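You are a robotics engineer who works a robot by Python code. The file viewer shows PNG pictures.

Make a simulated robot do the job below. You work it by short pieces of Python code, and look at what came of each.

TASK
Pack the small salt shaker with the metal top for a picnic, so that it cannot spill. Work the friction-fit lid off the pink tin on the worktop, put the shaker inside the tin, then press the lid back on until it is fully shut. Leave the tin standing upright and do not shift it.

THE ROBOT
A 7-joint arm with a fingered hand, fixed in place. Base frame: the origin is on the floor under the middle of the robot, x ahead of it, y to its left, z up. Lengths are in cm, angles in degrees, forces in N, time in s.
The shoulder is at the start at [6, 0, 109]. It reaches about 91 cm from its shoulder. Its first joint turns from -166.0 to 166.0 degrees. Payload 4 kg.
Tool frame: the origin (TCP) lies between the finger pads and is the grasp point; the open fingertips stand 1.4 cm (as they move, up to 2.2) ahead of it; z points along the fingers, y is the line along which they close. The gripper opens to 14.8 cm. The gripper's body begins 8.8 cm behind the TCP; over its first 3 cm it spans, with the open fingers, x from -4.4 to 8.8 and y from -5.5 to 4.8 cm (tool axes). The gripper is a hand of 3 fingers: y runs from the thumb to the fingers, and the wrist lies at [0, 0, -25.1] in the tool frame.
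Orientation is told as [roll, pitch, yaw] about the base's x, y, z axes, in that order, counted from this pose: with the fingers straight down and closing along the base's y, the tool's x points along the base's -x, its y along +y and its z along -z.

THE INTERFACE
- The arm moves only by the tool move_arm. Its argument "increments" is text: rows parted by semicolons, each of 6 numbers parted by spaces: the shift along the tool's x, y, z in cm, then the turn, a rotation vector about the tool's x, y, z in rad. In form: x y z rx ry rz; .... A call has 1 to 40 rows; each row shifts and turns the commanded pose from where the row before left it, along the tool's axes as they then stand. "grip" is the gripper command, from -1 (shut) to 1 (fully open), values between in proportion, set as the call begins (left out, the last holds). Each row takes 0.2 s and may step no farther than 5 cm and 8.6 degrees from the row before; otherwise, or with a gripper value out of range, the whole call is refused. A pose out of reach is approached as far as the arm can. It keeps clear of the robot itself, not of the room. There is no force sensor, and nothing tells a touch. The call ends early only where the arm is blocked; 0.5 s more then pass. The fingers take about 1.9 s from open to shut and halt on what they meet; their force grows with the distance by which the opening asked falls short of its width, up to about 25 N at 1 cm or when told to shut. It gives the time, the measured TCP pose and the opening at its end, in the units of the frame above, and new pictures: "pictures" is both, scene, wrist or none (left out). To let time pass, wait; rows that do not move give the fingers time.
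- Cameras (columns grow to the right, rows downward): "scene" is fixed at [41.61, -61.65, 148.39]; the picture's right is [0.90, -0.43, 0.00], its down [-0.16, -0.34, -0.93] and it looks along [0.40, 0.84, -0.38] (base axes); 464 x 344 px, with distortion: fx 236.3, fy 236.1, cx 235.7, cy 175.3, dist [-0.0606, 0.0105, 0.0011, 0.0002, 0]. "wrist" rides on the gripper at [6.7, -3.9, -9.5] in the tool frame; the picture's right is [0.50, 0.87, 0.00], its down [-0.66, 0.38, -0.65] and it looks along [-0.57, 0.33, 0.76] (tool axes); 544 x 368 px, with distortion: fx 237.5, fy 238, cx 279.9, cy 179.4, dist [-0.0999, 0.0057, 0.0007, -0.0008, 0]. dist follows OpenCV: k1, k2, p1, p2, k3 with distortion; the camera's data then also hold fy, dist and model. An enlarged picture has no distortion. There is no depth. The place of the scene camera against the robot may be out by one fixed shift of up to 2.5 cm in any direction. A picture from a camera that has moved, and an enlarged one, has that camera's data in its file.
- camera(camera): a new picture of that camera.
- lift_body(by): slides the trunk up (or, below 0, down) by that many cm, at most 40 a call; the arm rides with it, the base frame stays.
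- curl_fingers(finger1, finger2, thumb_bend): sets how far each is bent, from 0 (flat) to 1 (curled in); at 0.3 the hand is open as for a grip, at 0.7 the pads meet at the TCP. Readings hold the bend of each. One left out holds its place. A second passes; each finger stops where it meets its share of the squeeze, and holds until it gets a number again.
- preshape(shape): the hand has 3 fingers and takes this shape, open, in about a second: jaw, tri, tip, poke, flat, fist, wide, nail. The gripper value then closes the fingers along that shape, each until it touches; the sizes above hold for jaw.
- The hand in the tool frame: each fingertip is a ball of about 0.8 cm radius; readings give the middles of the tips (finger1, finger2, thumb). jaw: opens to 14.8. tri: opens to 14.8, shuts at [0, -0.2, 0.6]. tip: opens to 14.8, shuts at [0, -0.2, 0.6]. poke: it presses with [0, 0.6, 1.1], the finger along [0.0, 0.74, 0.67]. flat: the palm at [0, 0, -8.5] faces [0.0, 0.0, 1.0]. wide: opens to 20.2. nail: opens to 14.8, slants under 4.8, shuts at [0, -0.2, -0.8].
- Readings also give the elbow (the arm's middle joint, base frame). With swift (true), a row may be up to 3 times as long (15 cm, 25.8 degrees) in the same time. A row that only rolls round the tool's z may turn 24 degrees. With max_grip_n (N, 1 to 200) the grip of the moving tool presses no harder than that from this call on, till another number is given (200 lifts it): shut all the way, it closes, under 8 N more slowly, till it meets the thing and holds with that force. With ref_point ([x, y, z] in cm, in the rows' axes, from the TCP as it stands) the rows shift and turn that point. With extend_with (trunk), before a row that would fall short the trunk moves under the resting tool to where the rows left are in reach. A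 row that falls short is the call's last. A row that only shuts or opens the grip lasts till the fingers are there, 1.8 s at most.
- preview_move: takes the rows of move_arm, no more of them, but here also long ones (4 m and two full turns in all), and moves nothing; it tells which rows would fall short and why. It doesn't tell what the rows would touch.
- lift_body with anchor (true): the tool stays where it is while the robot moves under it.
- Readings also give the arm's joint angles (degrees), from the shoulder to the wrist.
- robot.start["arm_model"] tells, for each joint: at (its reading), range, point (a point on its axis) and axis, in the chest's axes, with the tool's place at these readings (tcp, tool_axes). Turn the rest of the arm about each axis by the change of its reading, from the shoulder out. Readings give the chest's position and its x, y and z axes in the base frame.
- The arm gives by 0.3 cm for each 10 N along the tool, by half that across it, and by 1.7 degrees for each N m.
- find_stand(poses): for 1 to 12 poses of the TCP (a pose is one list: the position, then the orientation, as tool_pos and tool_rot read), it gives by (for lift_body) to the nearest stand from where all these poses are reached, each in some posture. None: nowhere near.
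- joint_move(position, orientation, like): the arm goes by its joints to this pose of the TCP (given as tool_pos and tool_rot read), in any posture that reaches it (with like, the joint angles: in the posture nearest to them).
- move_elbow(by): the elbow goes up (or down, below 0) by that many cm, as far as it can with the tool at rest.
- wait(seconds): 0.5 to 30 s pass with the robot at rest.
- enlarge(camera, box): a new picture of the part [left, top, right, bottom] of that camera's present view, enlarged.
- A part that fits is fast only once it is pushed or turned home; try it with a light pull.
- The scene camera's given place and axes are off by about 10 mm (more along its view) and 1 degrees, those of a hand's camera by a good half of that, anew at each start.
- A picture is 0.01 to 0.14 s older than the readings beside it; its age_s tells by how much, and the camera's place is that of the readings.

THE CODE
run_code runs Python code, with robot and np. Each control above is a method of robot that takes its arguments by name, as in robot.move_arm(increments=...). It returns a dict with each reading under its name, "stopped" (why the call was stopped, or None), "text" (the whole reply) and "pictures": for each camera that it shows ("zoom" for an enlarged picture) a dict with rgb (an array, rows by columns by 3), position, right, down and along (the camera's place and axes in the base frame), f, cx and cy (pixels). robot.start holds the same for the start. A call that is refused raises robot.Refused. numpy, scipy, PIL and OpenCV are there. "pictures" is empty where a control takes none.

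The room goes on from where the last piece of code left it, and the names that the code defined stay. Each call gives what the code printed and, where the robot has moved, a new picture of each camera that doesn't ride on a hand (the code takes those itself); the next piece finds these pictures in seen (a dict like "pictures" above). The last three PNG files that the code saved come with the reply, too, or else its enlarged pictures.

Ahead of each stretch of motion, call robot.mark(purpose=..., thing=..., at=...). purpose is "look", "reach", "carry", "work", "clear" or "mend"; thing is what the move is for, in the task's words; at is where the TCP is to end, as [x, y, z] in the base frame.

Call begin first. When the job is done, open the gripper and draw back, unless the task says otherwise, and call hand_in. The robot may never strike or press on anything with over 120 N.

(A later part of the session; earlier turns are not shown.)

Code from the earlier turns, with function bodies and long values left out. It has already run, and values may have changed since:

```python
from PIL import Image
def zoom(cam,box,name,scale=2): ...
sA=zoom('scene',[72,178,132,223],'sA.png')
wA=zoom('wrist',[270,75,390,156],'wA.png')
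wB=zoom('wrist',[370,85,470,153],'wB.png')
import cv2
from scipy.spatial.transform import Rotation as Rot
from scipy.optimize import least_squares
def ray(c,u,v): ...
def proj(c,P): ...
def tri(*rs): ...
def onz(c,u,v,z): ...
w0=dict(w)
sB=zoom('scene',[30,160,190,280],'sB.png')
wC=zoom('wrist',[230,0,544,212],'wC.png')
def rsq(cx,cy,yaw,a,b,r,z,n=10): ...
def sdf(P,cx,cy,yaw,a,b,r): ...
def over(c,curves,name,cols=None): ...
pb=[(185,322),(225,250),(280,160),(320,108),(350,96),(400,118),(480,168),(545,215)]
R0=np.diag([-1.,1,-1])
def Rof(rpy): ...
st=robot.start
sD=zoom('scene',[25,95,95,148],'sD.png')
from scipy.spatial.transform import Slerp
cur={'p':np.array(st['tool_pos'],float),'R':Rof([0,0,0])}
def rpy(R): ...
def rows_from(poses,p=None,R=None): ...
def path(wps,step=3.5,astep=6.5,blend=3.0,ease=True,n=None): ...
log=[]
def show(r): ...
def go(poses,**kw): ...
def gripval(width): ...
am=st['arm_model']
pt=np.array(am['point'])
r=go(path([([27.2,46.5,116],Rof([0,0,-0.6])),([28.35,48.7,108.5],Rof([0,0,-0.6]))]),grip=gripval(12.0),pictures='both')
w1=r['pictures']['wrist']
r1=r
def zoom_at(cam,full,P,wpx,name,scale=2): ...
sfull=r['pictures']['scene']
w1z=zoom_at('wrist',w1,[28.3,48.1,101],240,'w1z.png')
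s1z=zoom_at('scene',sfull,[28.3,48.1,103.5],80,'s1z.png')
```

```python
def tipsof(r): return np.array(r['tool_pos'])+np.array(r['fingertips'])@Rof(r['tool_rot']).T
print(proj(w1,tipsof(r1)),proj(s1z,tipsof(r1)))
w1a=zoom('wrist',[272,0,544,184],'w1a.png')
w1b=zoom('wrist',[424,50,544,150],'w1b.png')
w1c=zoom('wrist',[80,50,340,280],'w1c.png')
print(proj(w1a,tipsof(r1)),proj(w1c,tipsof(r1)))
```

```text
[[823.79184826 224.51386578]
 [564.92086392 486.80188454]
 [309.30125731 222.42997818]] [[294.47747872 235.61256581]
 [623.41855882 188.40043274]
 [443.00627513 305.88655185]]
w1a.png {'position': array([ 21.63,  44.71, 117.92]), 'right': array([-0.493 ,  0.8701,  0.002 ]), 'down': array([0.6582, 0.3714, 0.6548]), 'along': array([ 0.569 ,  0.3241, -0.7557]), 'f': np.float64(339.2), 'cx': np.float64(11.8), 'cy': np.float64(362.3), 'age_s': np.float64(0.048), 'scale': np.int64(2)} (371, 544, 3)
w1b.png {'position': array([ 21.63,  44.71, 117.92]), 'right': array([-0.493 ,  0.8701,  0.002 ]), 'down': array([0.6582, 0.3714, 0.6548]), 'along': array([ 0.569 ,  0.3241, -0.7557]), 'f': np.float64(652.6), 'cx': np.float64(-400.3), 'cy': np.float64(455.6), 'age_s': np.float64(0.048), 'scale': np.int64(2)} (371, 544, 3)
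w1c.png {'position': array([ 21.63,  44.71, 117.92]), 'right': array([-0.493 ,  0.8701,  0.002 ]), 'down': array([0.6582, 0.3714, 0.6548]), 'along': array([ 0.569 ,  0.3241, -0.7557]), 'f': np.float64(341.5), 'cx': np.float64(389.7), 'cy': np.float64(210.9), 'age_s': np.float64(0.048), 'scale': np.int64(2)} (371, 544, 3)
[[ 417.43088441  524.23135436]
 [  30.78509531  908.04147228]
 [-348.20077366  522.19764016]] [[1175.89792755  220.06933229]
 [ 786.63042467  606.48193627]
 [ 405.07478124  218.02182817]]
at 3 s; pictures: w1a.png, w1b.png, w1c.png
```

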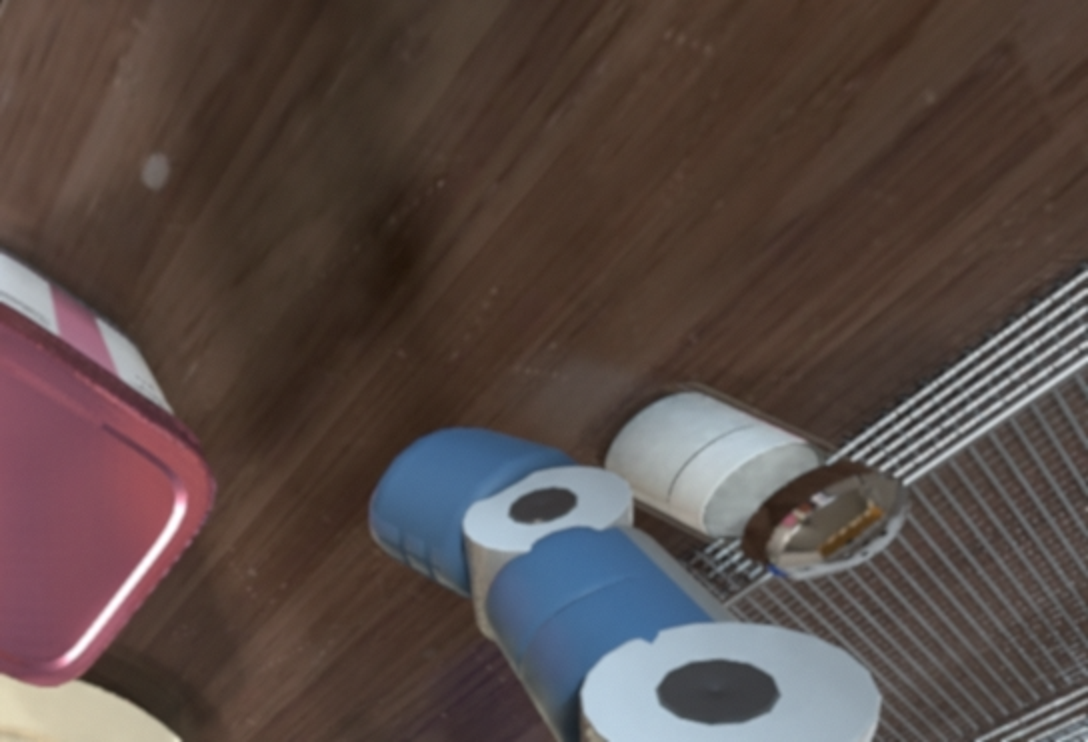

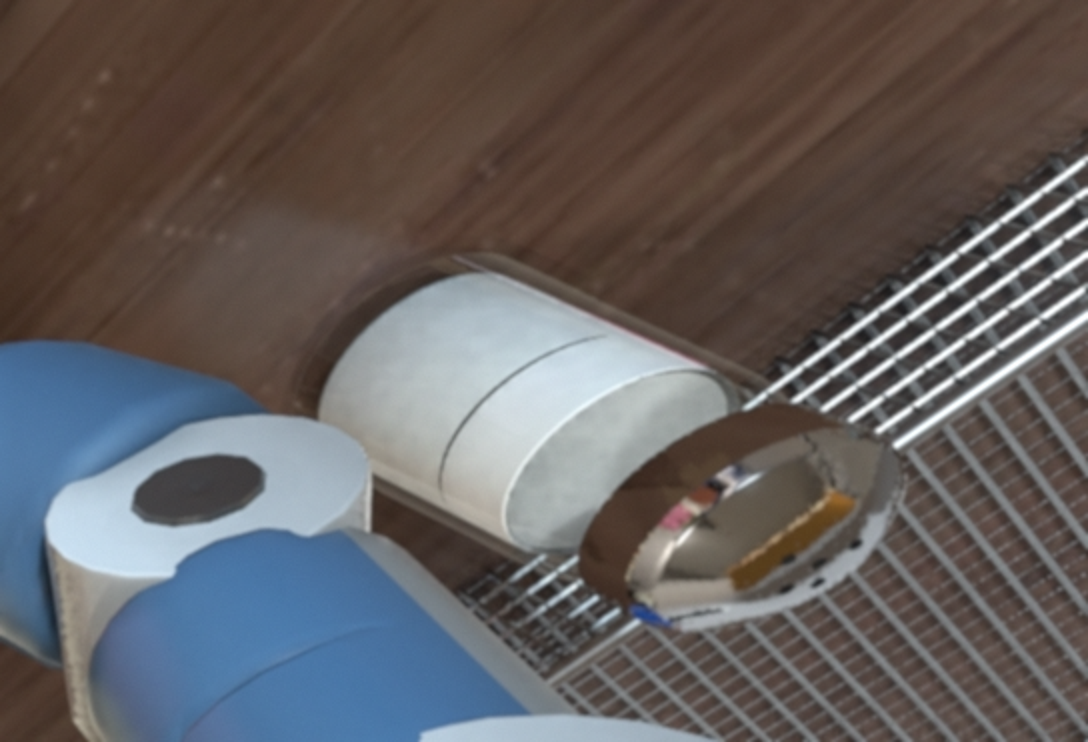

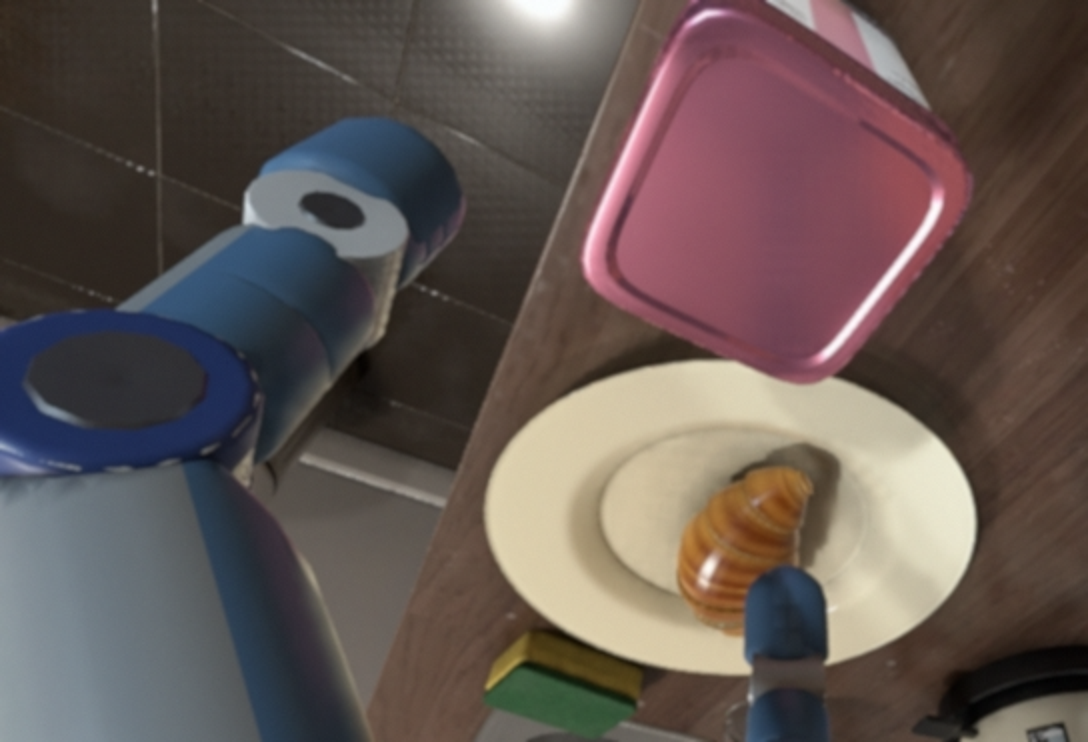

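```python
def corr(c,x):
    c=dict(c); M=np.array([c['right'],c['down'],c['along']]).T
    k=x[:6] if abs(c['position'][1]+61.65)<0.01 else x[6:12]
    c['position']=np.array(c['position'])+M@k[:3]; M=M@Rot.from_rotvec(np.radians(k[3:6])).as_matrix()
    c['right'],c['down'],c['along']=M.T; return c
tops=[[(sA,293,589),(wA,585,14),(w1a,155,171)],[(sA,908,119),(w0,744,371),(w1,782,429)],
 [(sB,188,382),(wC,361,181)],[(sB,122,411),(wC,377,94)],
 [(wB,282,205),(w1b,217,182)],[(wB,492,198),(w1b,487,170)],[(wB,182,132),(w1b,104,76)],[(wA,718,538),(w1z,905,483)]]
free=[[(wA,440,152),(w1z,608,55)],[(wA,498,192),(w1z,678,108)],[(sA,648,545),(wA,197,308)],[(sA,418,130),(wB,500,690)]]
T0=tipsof(st);T1=tipsof(r1)
known=[(sD,170,527,T0[0],6),(sD,776,476,T0[1],6),(sD,374,590,T0[2],6),(s1z,292,230,T1[0],4),(s1z,632,178,T1[1],4),(s1z,447,302,T1[2],4),
 (w1a,428,505,T1[0],14),(w1c,786,600,T1[1],5),(w1c,405,197,T1[2],14)]
lidpts=[(wA,[(225,589),(300,630),(400,680),(445,694),(480,681),(560,594),(640,505),(660,462)]),
 (w1z,[(286,470),(297,505),(340,535),(420,578),(520,622),(580,646),(615,650),(650,637),(700,578),(770,497),(830,422),(850,378),(300,420),(330,335)]),
 (sA,[(362,190),(400,174),(500,155),(600,139),(630,146)])]
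def angres(c,u,v,P,sig):
    return (proj(c,P)[0]-[u,v])/sig
def res(x,extra=None):
    out=[x[:3]/1.5,x[3:6]/0.7,x[6:9]/0.35,x[9:12]/0.4]
    zt=x[12]; L=x[13:20]; i=20
    for ob in tops:
        P=np.r_[x[i:i+2],zt]; i+=2
        for c,u,v in ob: out.append(angres(corr(c,x),u,v,P,2.0+c['f']/1000))
    for ob in free:
        P=x[i:i+3]; i+=3
        for c,u,v in ob: out.append(angres(corr(c,x),u,v,P,5))
    for c,u,v,P,s in known: out.append(angres(corr(c,x),u,v,P,s))
    for c,ps in lidpts:
        cc=corr(c,x); P=np.array([onz(cc,u,v,L[6]) for u,v in ps]); out.append(sdf(P,*L[:6])/(0.08 if c is not sA else 0.25))
    cc=corr(wA,x); P=np.array([onz(cc,u,v,zt+0.15) for u,v in pb]); out.append(sdf(P,L[0],L[1],L[2],L[3],L[4],L[5])/0.12)
    return np.concatenate(out)
x0=np.r_[np.zeros(12),91,28.3,48.1,-0.6,3.8,3.75,1.2,102.2,np.concatenate([tri(*[ray(*o) for o in ob])[0][:2] for ob in tops]),np.concatenate([tri(*[ray(*o) for o in ob])[0] for ob in free])]
f=least_squares(res,x0,loss='soft_l1'); X=f.x
sd=np.sqrt(np.diag(np.linalg.inv(f.jac.T@f.jac)))
print(X[:20].round(2));print(sd[:20].round(2)); print(f.cost,np.round(f.fun,1))
L=X[13:20]
cs=[rsq(*L),rsq(*L[:6],L[6]-1.7),rsq(*L[:6],X[12])]
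over(corr(sA,X),cs,'o1.png');over(corr(w1z,X),cs,'o2.png');over(corr(wA,X),cs,'o3.png')
```

```text
[-8.3000e-01  6.2000e-01  1.9600e+00 -1.2000e-01 -2.1000e-01  4.7000e-01
 -1.5000e-01  2.4000e-01  2.8000e-01  3.0000e-02  4.6000e-01 -8.0000e-02
  9.1120e+01  2.8360e+01  4.8280e+01 -7.1000e-01  3.7400e+00  3.7200e+00
  1.3600e+00  1.0257e+02]
[0.59 0.59 0.4  0.2  0.26 0.35 0.1  0.09 0.15 0.11 0.08 0.29 0.16 0.11
 0.12 0.85 0.05 0.05 0.13 0.12]
9.247958903982395 [-0.6  0.4  1.3 -0.2 -0.3  0.7 -0.4  0.7  0.8  0.1  1.1 -0.2 -0.3 -0.1
 -0.3 -0.2  0.2  0.3  0.1 -0.1  0.4  0.1 -0.2 -0.3 -0.6 -0.  -0.2  0.3
 -0.8 -0.2 -0.2  0.3 -0.3  0.1  0.2 -0.   0.2  0.1 -0.1 -0.1 -0.2  0.
  0.1 -0.   0.   0.2 -0.  -0.2 -0.1  0.   0.1 -0.   0.1 -0.1 -0.1  0.
  0.4 -0.3  0.1 -0.4 -0.1  0.1 -0.   0.1  0.1  0.3 -1.1  0.4  0.2  0.3
  1.3 -0.3 -0.3  0.2  0.3 -0.9  0.2 -0.   0.2  0.  -0.5 -0.2  0.9  0.9
 -0.1  0.1 -0.8 -0.7 -0.   0.4 -0.1  0.3 -0.8  0.5 -0.1 -0.8 -0.2 -0.
 -0.3  0.7  0.6  0.4 -0.3  0.9  0.2 -0.2  0.4  0.3 -0.5 -0.1 -0.8 -0.1
 -0.1  0.1 -0.3  0.  -0.5]
at 3 s; pictures: o1.png, o2.png, o3.png
```

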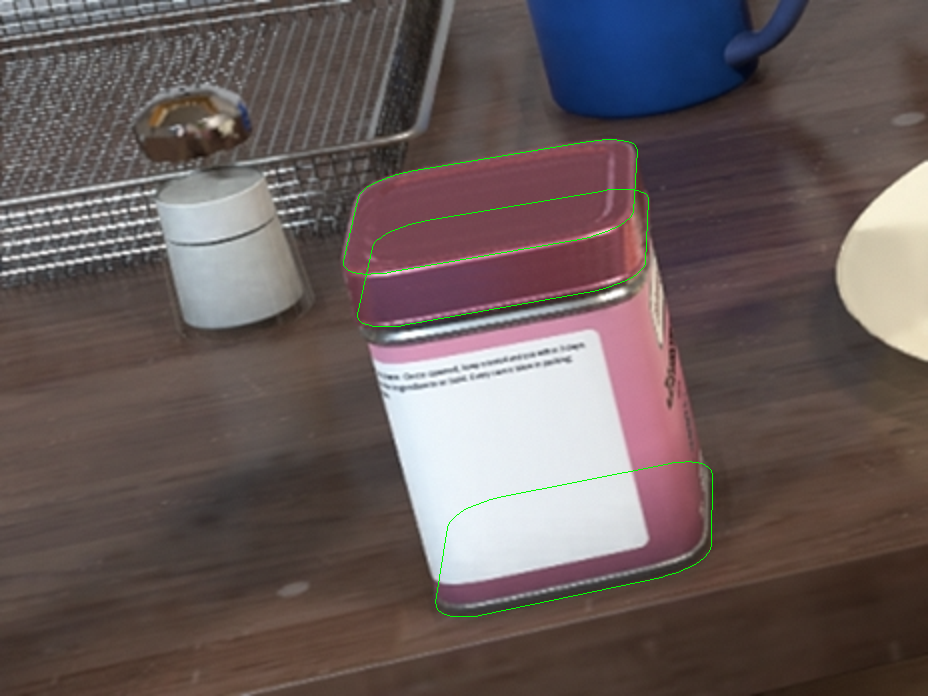

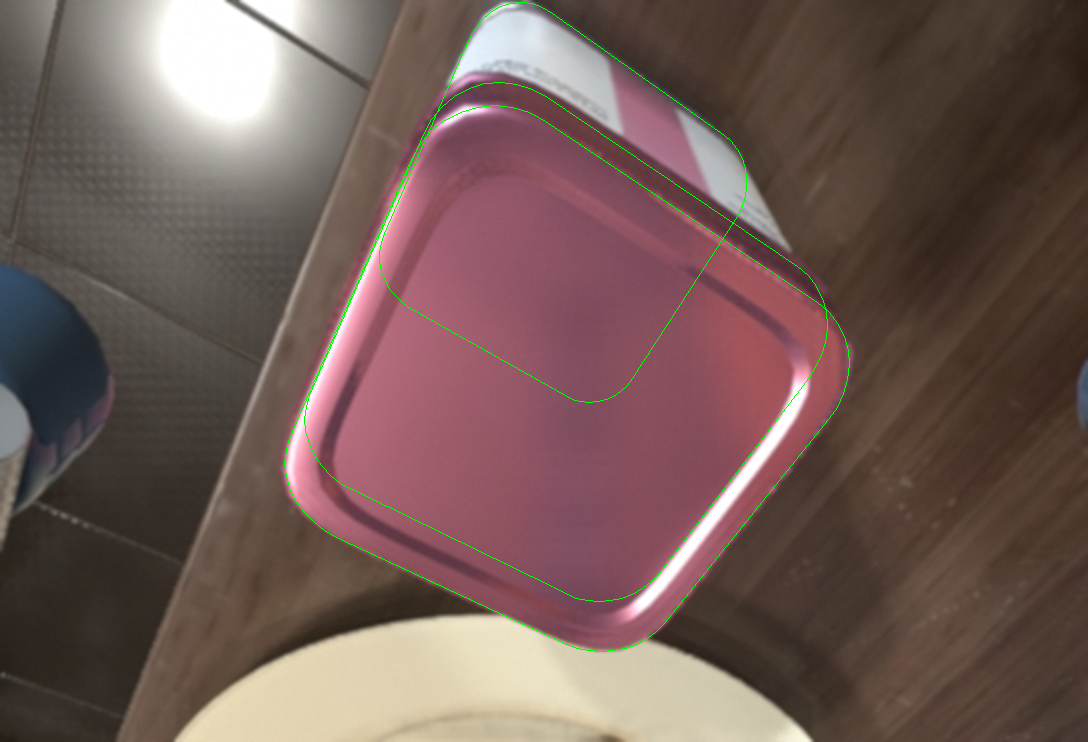

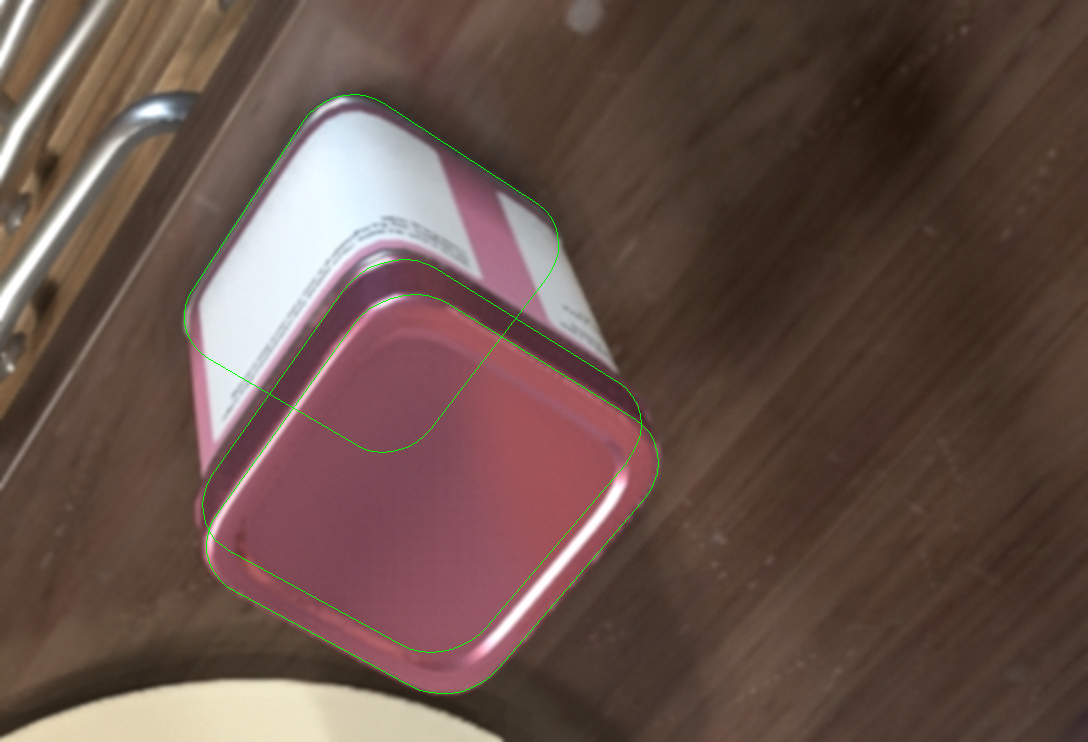

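```python
Rl=Rof([0,0,-0.7])
G=np.array([28.30,48.82,102.25])
robot.mark(purpose='reach',thing='lid of the pink tin',at=list(G))
r=go(path([(G,Rl)],step=2.2))
r=go([(G,Rl)],grip=-1,max_grip_n=25,pictures='both'); r2=r
w2=r['pictures']['wrist'];w2['scale']=2
Image.fromarray(w2['rgb']).resize((1088,736),Image.LANCZOS).save('w2.png')
s2=zoom('scene',[72,178,132,223],'s2.png')
s2b=zoom('scene',[62,150,142,210],'s2b.png')
```

```text
{'time': 5.0, 'tool_pos': [28.45, 48.79, 102.19], 'tool_rot': [0.1, 0.0, -0.6], 'gripper_width': 11.94, 'bend': [0.38, 0.38, 0.38], 'fingertips': [[5.94, 3.42, 0.61], [-5.88, 3.45, 0.62], [0.08, -6.8, 0.55]], 'joint angles': [-52.3, 35.6, 20.9, 75.4, -12.7, 71.1, -15.8], 'elbow': [18.71, 18.54, 134.54], 'chest position': [-0.0, 0.1, 108.95], 'stopped': None}
cmd [ 28.3   48.82 102.25] [ 0.   0.  -0.7] err [ 0.15 -0.03 -0.06]
{'time': 7.3, 'tool_pos': [28.47, 48.79, 102.14], 'tool_rot': [0.1, 0.0, -0.6], 'gripper_width': 8.4, 'bend': [0.48, 0.48, 0.46], 'fingertips': [[4.26, 2.35, 0.52], [-4.21, 2.51, 0.64], [0.0, -5.21, 0.54]], 'joint angles': [-52.3, 35.6, 20.9, 75.5, -12.7, 71.0, -15.8], 'elbow': [18.71, 18.54, 134.54], 'chest position': [0.01, 0.11, 108.95], 'stopped': None}
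cmd [ 28.3   48.82 102.25] [ 0.   0.  -0.7] err [ 0.17 -0.03 -0.11]
s2.png {'position': array([ 41.61, -61.65, 148.39]), 'right': array([ 0.9017, -0.4323,  0.    ]), 'down': array([-0.1629, -0.3398, -0.9263]), 'along': array([ 0.4004,  0.8353, -0.3769]), 'f': np.float64(1716.1), 'cx': np.float64(1226.2), 'cy': np.float64(-14.1), 'age_s': np.float64(0.055), 'scale': np.int64(2)} (348, 464, 3)
s2b.png {'position': array([ 41.61, -61.65, 148.39]), 'right': array([ 0.9017, -0.4323,  0.    ]), 'down': array([-0.1629, -0.3398, -0.9263]), 'along': array([ 0.4004,  0.8353, -0.3769]), 'f': np.float64(1289.8), 'cx': np.float64(980.4), 'cy': np.float64(148.4), 'age_s': np.float64(0.055), 'scale': np.int64(2)} (348, 464, 3)
at 7 s; pictures: scene, w2.png, s2.png, s2b.png
```

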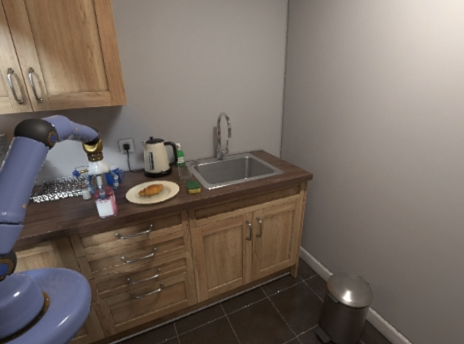

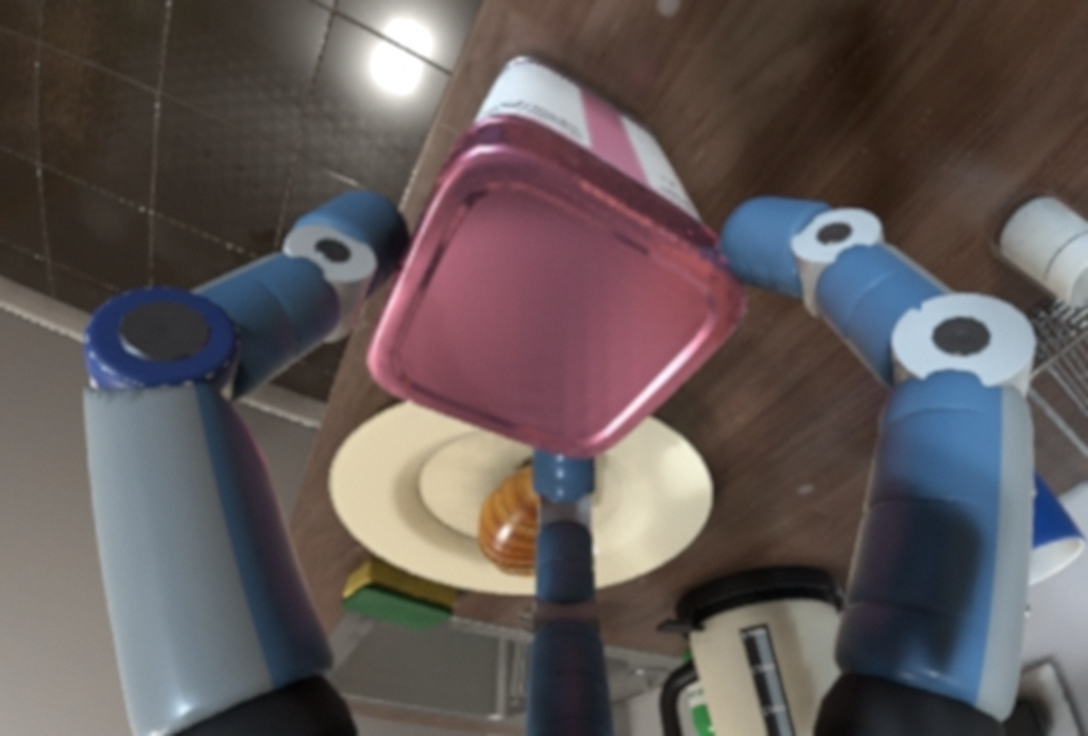

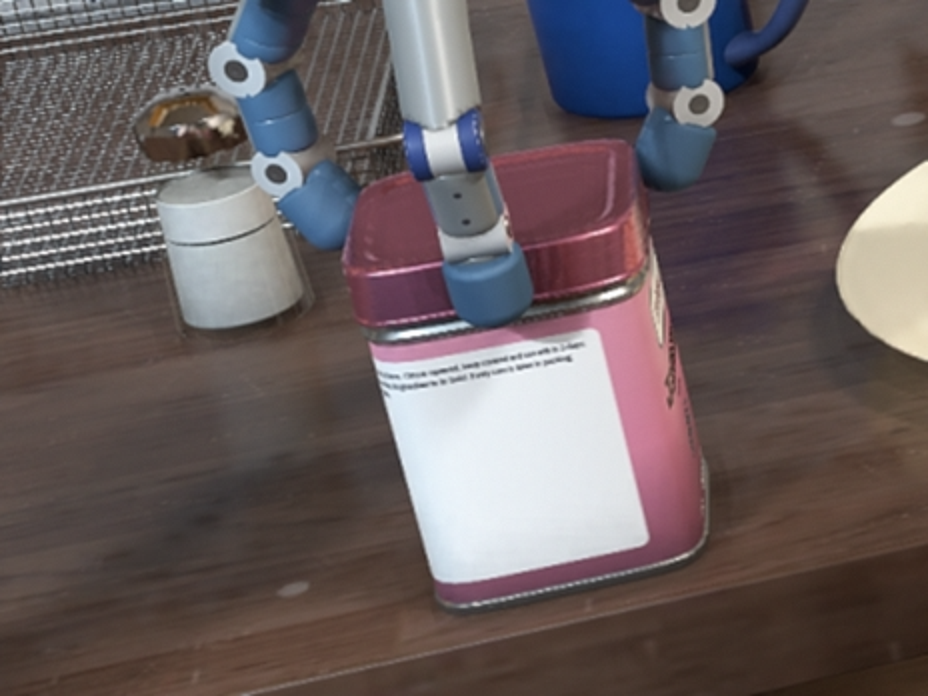

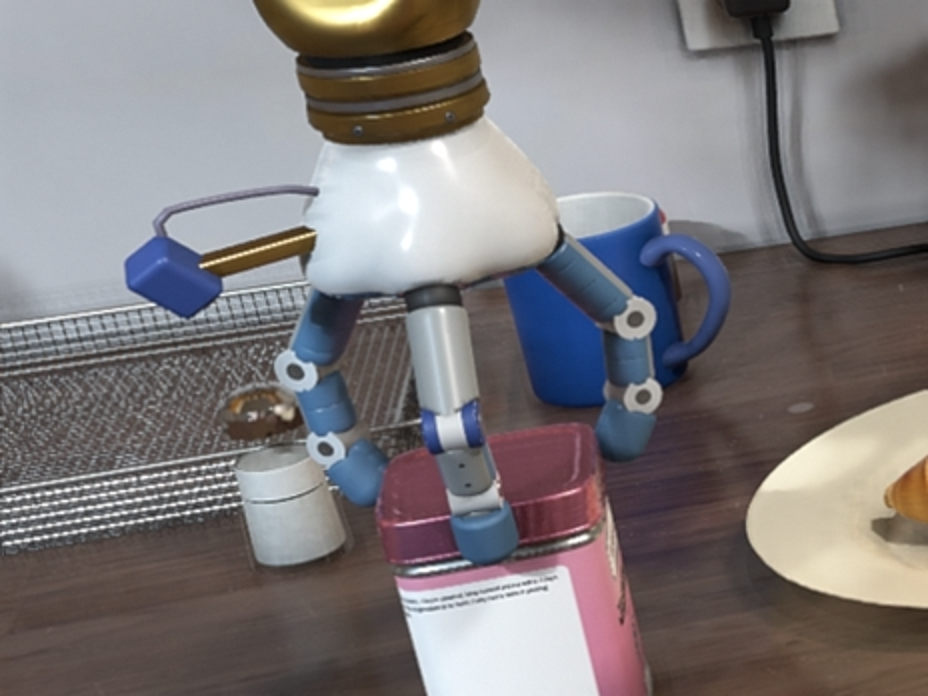

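```python
robot.mark(purpose='work',thing='lid of the pink tin',at=list(G+[0,0,1.0]))
r=go([(G+[0,0,z],Rl) for z in (0.15,0.35,0.55,0.78,1.0)],pictures='both'); r3=r
w3=r['pictures']['wrist'];w3['scale']=2
Image.fromarray(w3['rgb']).resize((1088,736),Image.LANCZOS).save('w3.png')
s3=zoom('scene',[72,178,132,223],'s3.png')
```

```text
{'time': 8.8, 'tool_pos': [28.32, 48.8, 103.28], 'tool_rot': [0.1, 0.0, -0.6], 'gripper_width': 7.71, 'bend': [0.48, 0.48, 0.5], 'fingertips': [[4.63, 2.02, 0.51], [-4.49, 2.08, 0.48], [0.01, -4.43, 0.53]], 'joint angles': [-52.3, 35.1, 21.1, 74.3, -12.5, 72.7, -16.0], 'elbow': [18.37, 18.1, 134.53], 'chest position': [0.01, 0.12, 108.95], 'stopped': None}
cmd [ 28.3   48.82 103.25] [ 0.   0.  -0.7] err [ 0.02 -0.02  0.03]
s3.png {'position': array([ 41.61, -61.65, 148.39]), 'right': array([ 0.9017, -0.4323,  0.    ]), 'down': array([-0.1629, -0.3398, -0.9263]), 'along': array([ 0.4004,  0.8353, -0.3769]), 'f': np.float64(1716.1), 'cx': np.float64(1226.2), 'cy': np.float64(-14.1), 'age_s': np.float64(0.063), 'scale': np.int64(2)} (348, 464, 3)
at 9 s; pictures: scene, w3.png, s3.png
```

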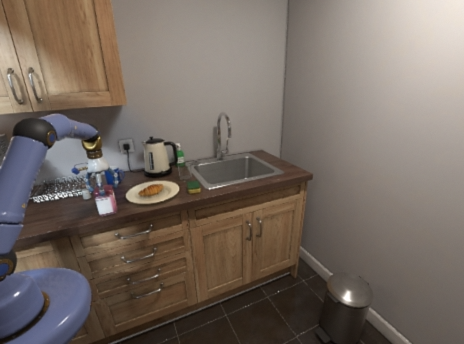

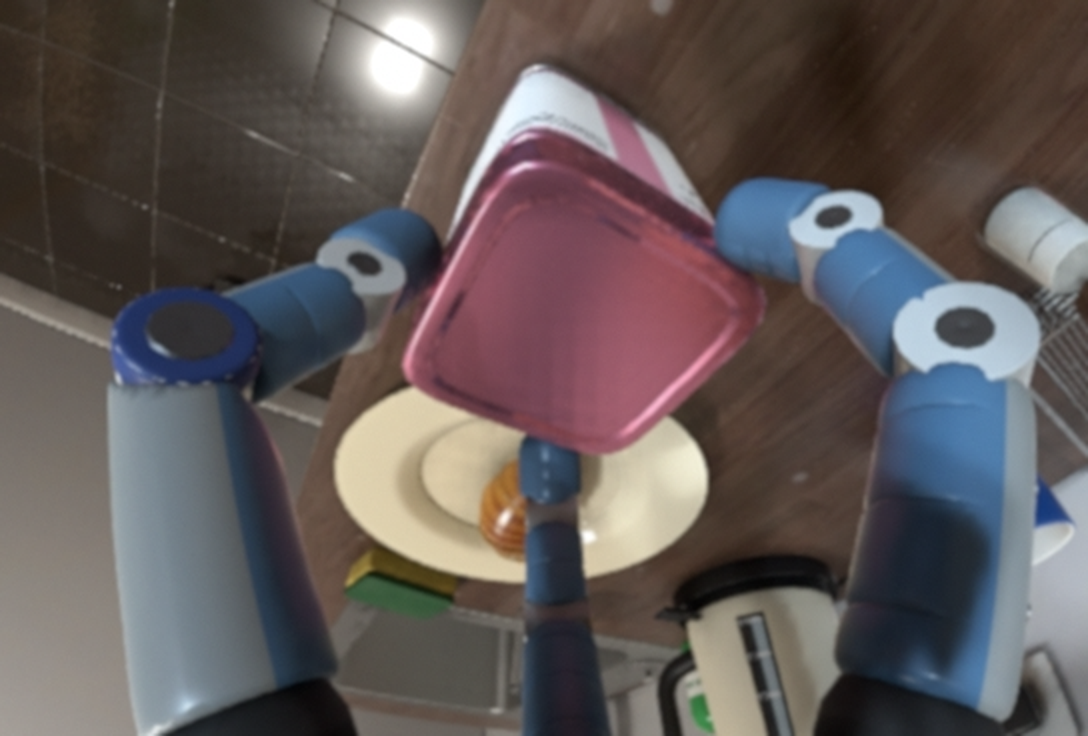

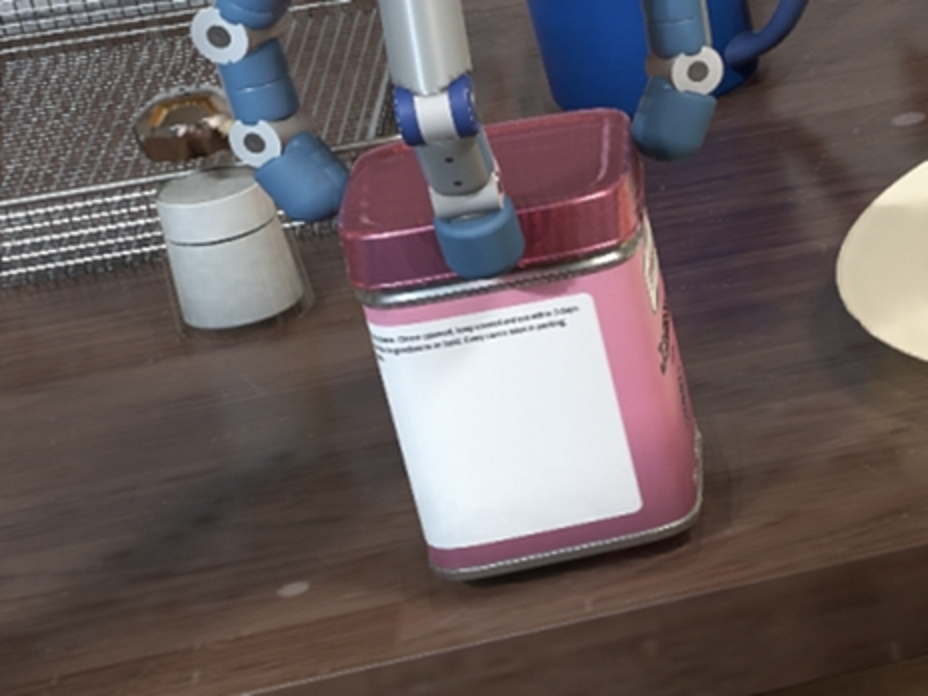

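```python
w3z=zoom('wrist',[170,15,420,240],'w3z.png')
s3z=zoom('scene',[88,180,124,207],'s3z.png')
TIN=np.array([28.36,48.28]); ZT=91.12
def tinmodel(d=(0,0,0),rv=(0,0,0),lev=(102.57,100.87,91.2),piv=(28.36,48.28,102)):
    Rm=Rot.from_rotvec(np.radians(rv)).as_matrix()
    return [(rsq(*L[:6],z)-piv)@Rm.T+piv+np.array(d) for z in lev]
def track(cA,cB,pts,win=25,search=70):
    def im(c):
        a=Image.fromarray(c['rgb']); s=c.get('scale',1); return np.array(a.resize((a.width*s,a.height*s),Image.BICUBIC))
    A,B=im(cA),im(cB); out=[]
    for u,v in pts:
        T=A[v-win:v+win+1,u-win:u+win+1]; l=max(0,u-win-search);t=max(0,v-win-search)
        m=cv2.matchTemplate(B[t:v+win+search,l:u+win+search],T,cv2.TM_CCOEFF_NORMED); _,mx,_,loc=cv2.minMaxLoc(m)
        out.append((l+loc[0]+win-u,t+loc[1]+win-v,round(mx,2)))
    return out
feat=[(590,335),(645,543),(445,585),(395,378),(675,385),(460,605),(690,555)]
print(track(sA,s2,feat)); print(track(sA,s3,feat+[(600,150),(610,235),(375,272),(600,285)],win=18))
```

```text
w3z.png {'position': array([ 21.65,  44.95, 112.77]), 'right': array([-0.492 ,  0.8706,  0.0009]), 'down': array([0.6585, 0.3714, 0.6547]), 'along': array([ 0.5695,  0.3227, -0.7559]), 'f': np.float64(359.5), 'cx': np.float64(244.3), 'cy': np.float64(275.5), 'age_s': np.float64(0.02), 'scale': np.int64(2)} (371, 544, 3)
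s3z.png {'position': array([ 41.61, -61.65, 148.39]), 'right': array([ 0.9017, -0.4323,  0.    ]), 'down': array([-0.1629, -0.3398, -0.9263]), 'along': array([ 0.4004,  0.8353, -0.3769]), 'f': np.float64(2874.8), 'cx': np.float64(1841.8), 'cy': np.float64(-52.1), 'age_s': np.float64(0.063), 'scale': np.int64(2)} (348, 464, 3)
[(1, -1, 0.88), (1, -1, 1.0), (0, -1, 1.0), (0, -1, 0.99), (0, -1, 0.99), (0, -1, 0.97), (1, -1, 0.98)]
[(-6, -36, 0.95), (-6, -35, 1.0), (-6, -36, 1.0), (-5, -37, 0.98), (-6, -35, 0.98), (-9, -35, 0.77), (-4, -35, 0.84), (-6, -31, 0.87), (-5, -37, 0.96), (-5, -38, 0.97), (-5, -37, 0.99)]
at 9 s; pictures: w3z.png, s3z.png
```

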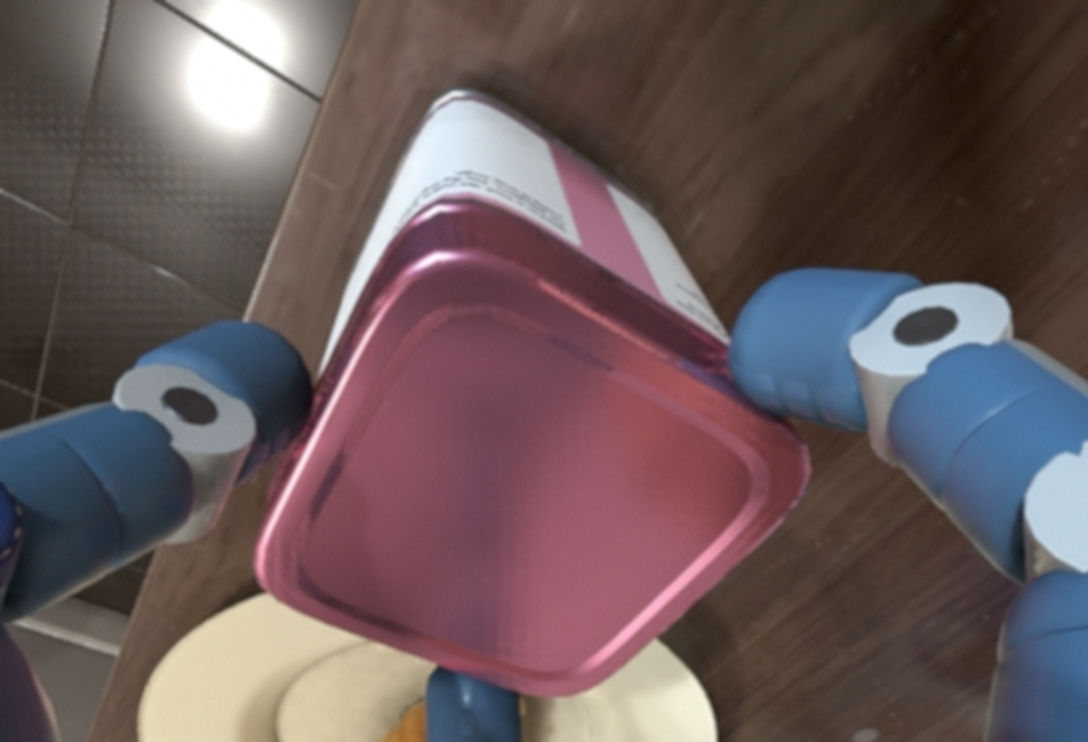

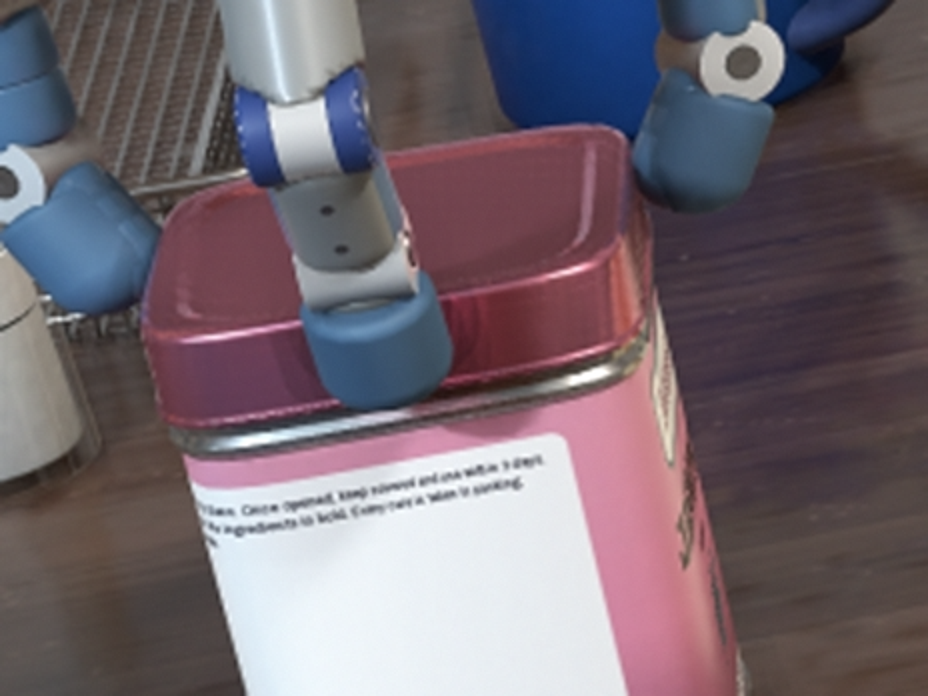

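```python
def onplane(c,u,v,P0,n):
    o,d=ray(c,u,v); return o+d*((P0-o)@n)/(d@n)
piv=np.array([28.36,48.28,102])
def onface(c,u,v,axis,val):
    n=np.eye(3)[axis]; return onplane(c,u,v,n*val,n)
cS=corr(sA,X)
F3=[onface(cS,u,v,1,48.28-3.62) for u,v in feat[:4]]
WP=[tri(ray(corr(wA,X),440,152),ray(corr(w1z,X),608,55))[0],tri(ray(corr(wA,X),498,192),ray(corr(w1z,X),678,108))[0]]
print(WP)
def fitpose(sobs,wobs,outl,cs):
    def rs(p):
        Rm=Rot.from_rotvec(np.radians(p[3:])).as_matrix(); T=lambda P:(P-piv)@Rm.T+piv+p[:3]
        o=[(proj(cs,T(P))[0]-uv)/1.0 for P,uv in sobs]
        o+=[(proj(c,T(P))[0]-uv)/5 for c,P,uv in wobs]
        for c,z,ps,sg in outl:
            P=np.array([onplane(c,u,v,T(np.array([28.36,48.28,z])),Rm[:,2]) for u,v in ps]); P=(P-piv-p[:3])@Rm+piv
            o.append(sdf(P,*L[:6])/sg)
        return np.concatenate(o)
    f=least_squares(rs,np.zeros(6)); print(f.x.round(2),f.fun.round(1)); return f.x
c3=corr(w3z,X)
tr=track(sA,s3,feat[:4],win=18)
p3=fitpose([(P,np.array(uv)+t[:2]) for P,uv,t in zip(F3,feat,tr)],[(c3,WP[0],(548,140)),(c3,WP[1],(608,184))],
 [(c3,102.57,[(256,560),(275,597),(350,631),(430,662),(520,692),(560,695),(600,680),(700,596),(790,510),(810,470)],0.06),(c3,91.27,[(432,108),(460,91),(500,105),(560,146),(640,197)],0.12)],cS)
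over(c3,tinmodel(p3[:3],p3[3:]),'o1.png')
print('base',tinmodel(p3[:3],p3[3:])[2][:-1].mean(0))
```

```text
[array([24.47, 47.28, 92.78]), array([24.61, 49.19, 92.36])]
[ 0.02  0.99  0.72 -0.82 -0.09 -0.91] [-0.2 -0.1  0.1  0.4  1.  -0.6 -0.1 -0.9  0.5 -0.5  0.2 -0.2 -1.   0.3
  0.7  1.3 -0.2 -0.4 -0.7  1.  -0.1  0.5 -0.3 -0.3 -0.9 -0.7  0.3]
base [28.38989288 49.11660057 91.91930398]
at 9 s; pictures: o1.png
```

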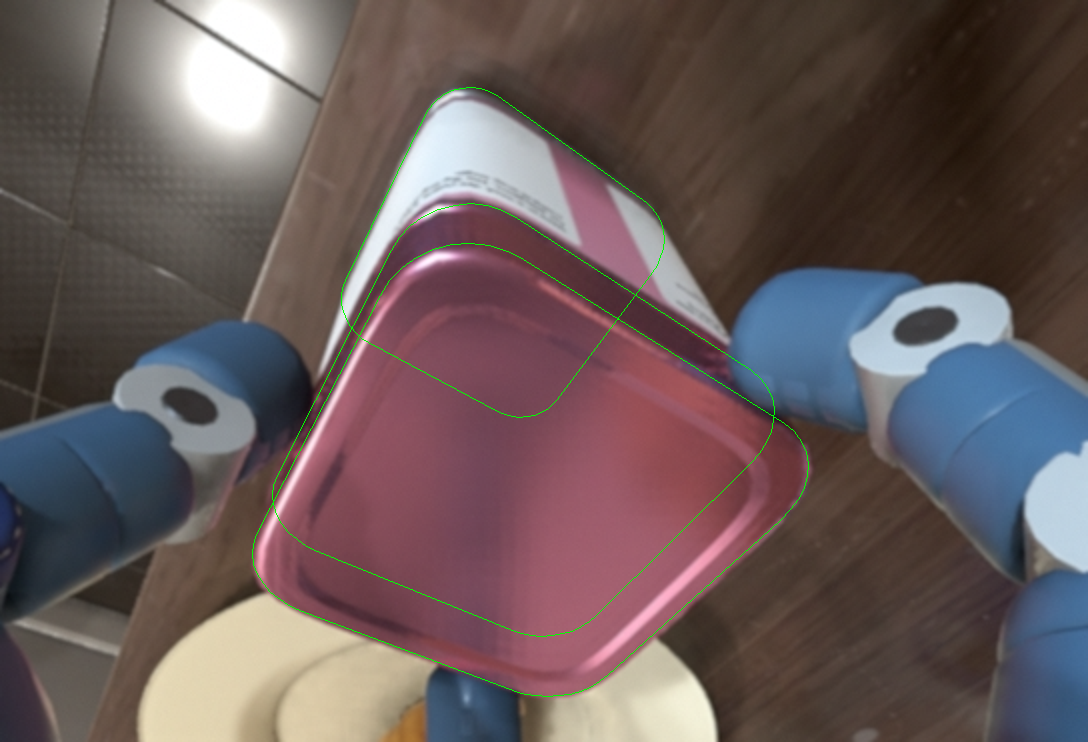

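```python
P=G+[0,-0.55,0.7]
robot.mark(purpose='work',thing='lid of the pink tin',at=list(P))
r=go([(G+[0,-0.25,0.85],Rl),(P,Rl),(P,Rl),(P,Rl),(P,Rl)],max_grip_n=6,pictures='both')
def look(tag,r=None):
    s=zoom('scene',[72,178,132,223],'s%s.png'%tag); wz=zoom('wrist',[170,15,420,240],'w%sz.png'%tag)
    print(track(sA,s,feat[:4]+[(610,235),(375,272),(600,285)],win=18)); return s,wz
s4,w4z=look('4')
```

```text
{'time': 10.3, 'tool_pos': [28.27, 48.31, 103.07], 'tool_rot': [0.2, 0.0, -0.6], 'gripper_width': 8.24, 'bend': [0.47, 0.47, 0.48], 'fingertips': [[4.58, 2.21, 0.59], [-4.63, 2.15, 0.61], [0.01, -4.75, 0.57]], 'joint angles': [-51.7, 34.2, 21.1, 76.1, -12.3, 71.6, -16.1], 'elbow': [18.18, 18.12, 134.83], 'chest position': [-0.0, 0.11, 108.95], 'stopped': None}
cmd [ 28.3   48.27 102.95] [ 0.   0.  -0.7] err [-0.03  0.04  0.12]
s4.png {'position': array([ 41.61, -61.65, 148.39]), 'right': array([ 0.9017, -0.4323,  0.    ]), 'down': array([-0.1629, -0.3398, -0.9263]), 'along': array([ 0.4004,  0.8353, -0.3769]), 'f': np.float64(1716.1), 'cx': np.float64(1226.2), 'cy': np.float64(-14.1), 'age_s': np.float64(0.063), 'scale': np.int64(2)} (348, 464, 3)
w4z.png {'position': array([ 21.69,  44.38, 112.56]), 'right': array([-0.493 ,  0.87  ,  0.0032]), 'down': array([0.6578, 0.3704, 0.6558]), 'along': array([ 0.5693,  0.3254, -0.755 ]), 'f': np.float64(359.5), 'cx': np.float64(244.3), 'cy': np.float64(275.5), 'age_s': np.float64(0.03), 'scale': np.int64(2)} (371, 544, 3)
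[(2, -10, 0.85), (2, -25, 0.99), (5, -26, 0.99), (4, -12, 0.93), (0, -6, 0.95), (3, -6, 0.97), (6, -10, 0.92)]
at 11 s; pictures: scene, s4.png, w4z.png
```

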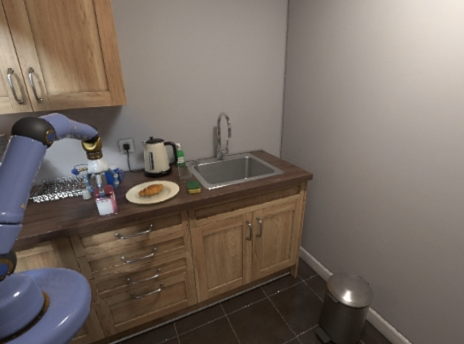

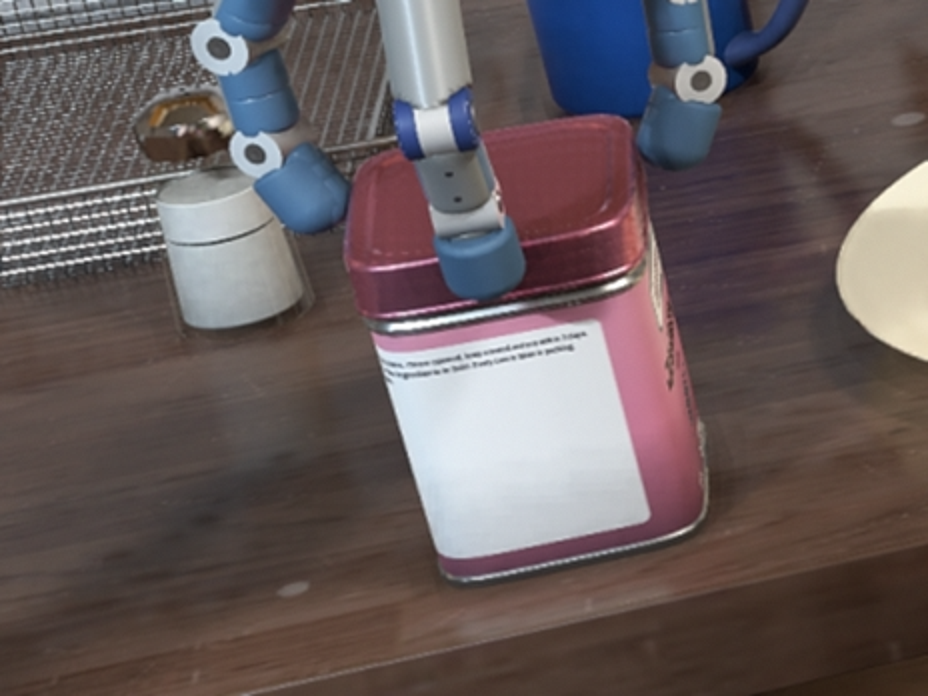

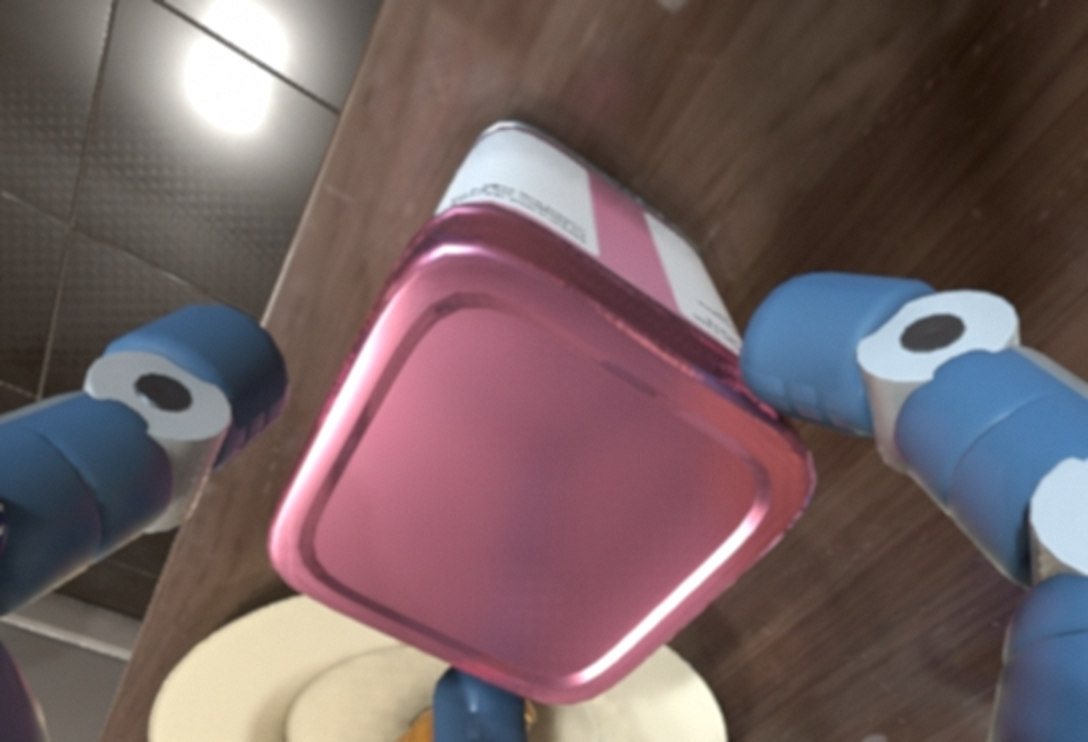

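```python
c4=corr(w4z,X)
tr=track(sA,s4,feat[:4],win=18)
p4=fitpose([(P,np.array(uv)+t[:2]) for P,uv,t in zip(F3,feat,tr)],[(c4,WP[0],(587,165)),(c4,WP[1],(645,213))],
 [(c4,102.57,[(269,545),(285,583),(350,619),(440,659),(530,696),(570,703),(610,685),(700,610),(795,520),(816,480)],0.06),(c4,91.27,[(480,140),(505,122),(545,135),(600,168),(670,217)],0.12)],cS)
m=tinmodel(p4[:3],p4[3:])
over(c4,m,'o1.png');over(cS|{'rgb':s4['rgb']},m,'o2.png')
print('base',m[2][:-1].mean(0),m[2][:,2].min()-0.08,m[2][:,2].max()-0.08); print(tipsof(r))
```

```text
[ 0.06  0.57  0.32  6.02 -0.13 -0.67] [ 0.2 -1.   0.4  0.   0.3 -0.7 -0.  -0.4  0.5 -0.3  0.4 -0.8 -1.1  1.5
  1.9  0.7 -1.6  0.3 -0.3  1.1 -0.1  0.7 -0.9 -0.6 -1.1  0.1  0.5]
base [28.45392026 49.98122259 91.58379157] 91.11212253302799 91.89546061244104
[[ 23.71341519  50.5698855  102.48771793]
 [ 32.92228263  50.41351384 102.46750862]
 [ 28.21028071  43.56238366 102.48342288]]
at 11 s; pictures: o1.png, o2.png
```

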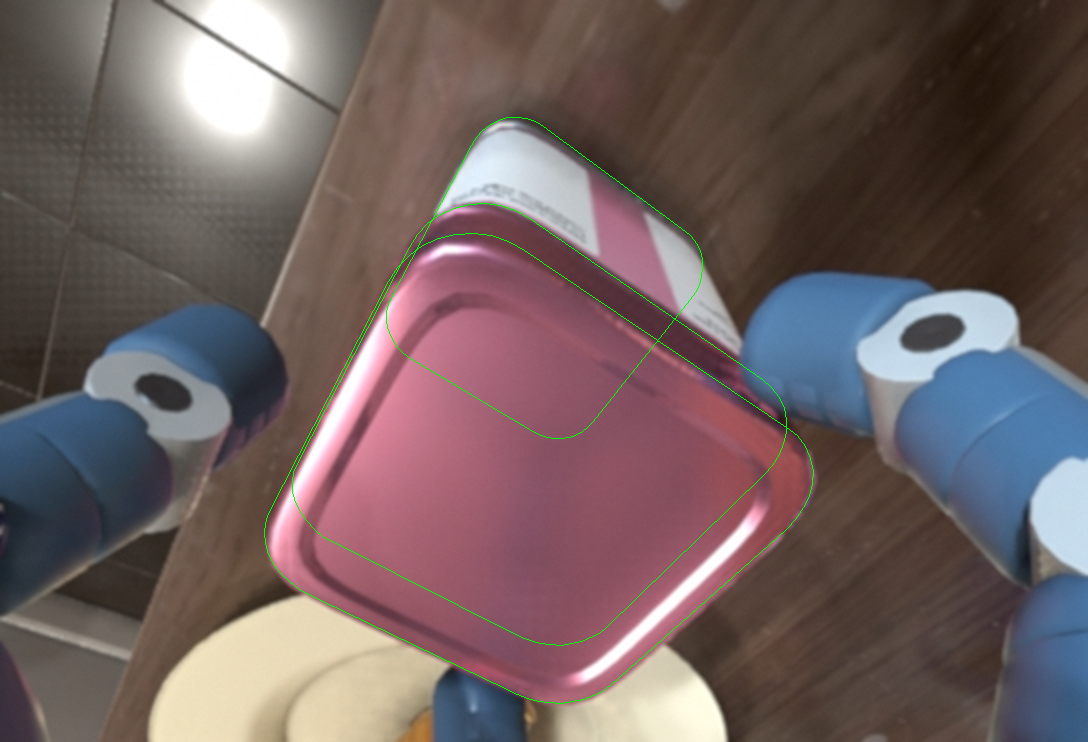

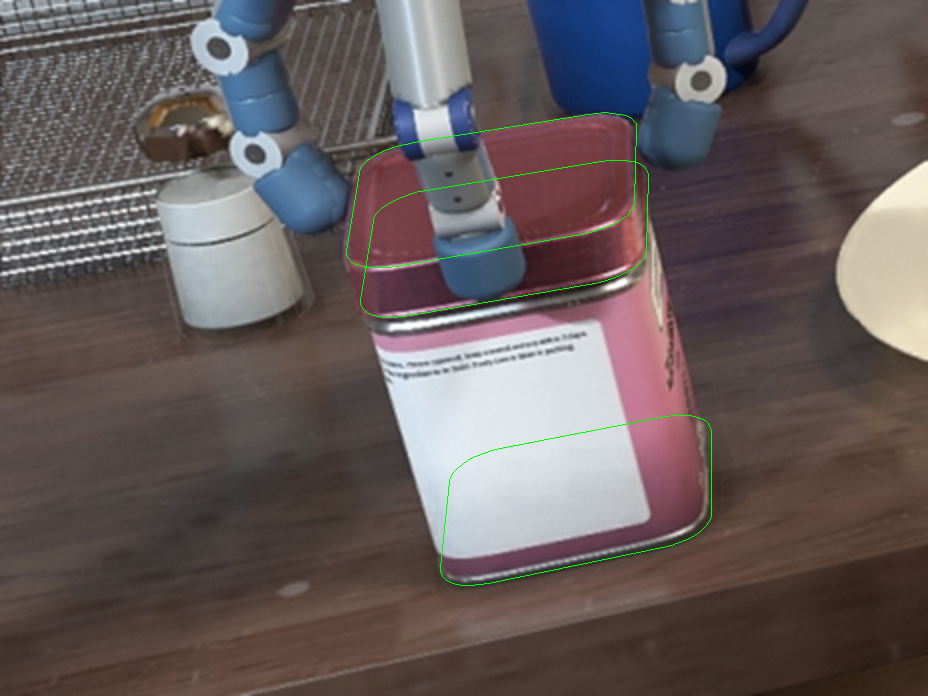

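```python
r=robot.camera(camera='wrist'); print(r['text'])
c2=corr(w2,X)
over(c2,tinmodel()+[rsq(*p[:2],0,.8,.8,.8,p[2]) for p in tipsof(r2)],'o1.png')
over(c3,tinmodel(p3[:3],p3[3:])+[rsq(*p[:2],0,.8,.8,.8,p[2]) for p in tipsof(r3)],'o2.png')
w4y=zoom('wrist',[170,15,420,240],'w4y.png')
```

```text
taken
w4y.png {'position': array([ 21.7 ,  44.38, 112.56]), 'right': array([-0.493 ,  0.87  ,  0.0028]), 'down': array([0.6577, 0.3707, 0.6558]), 'along': array([ 0.5695,  0.3252, -0.755 ]), 'f': np.float64(359.5), 'cx': np.float64(244.3), 'cy': np.float64(275.5), 'age_s': np.float64(0.039), 'scale': np.int64(2)} (371, 544, 3)
at 14 s; pictures: o1.png, o2.png, w4y.png
```

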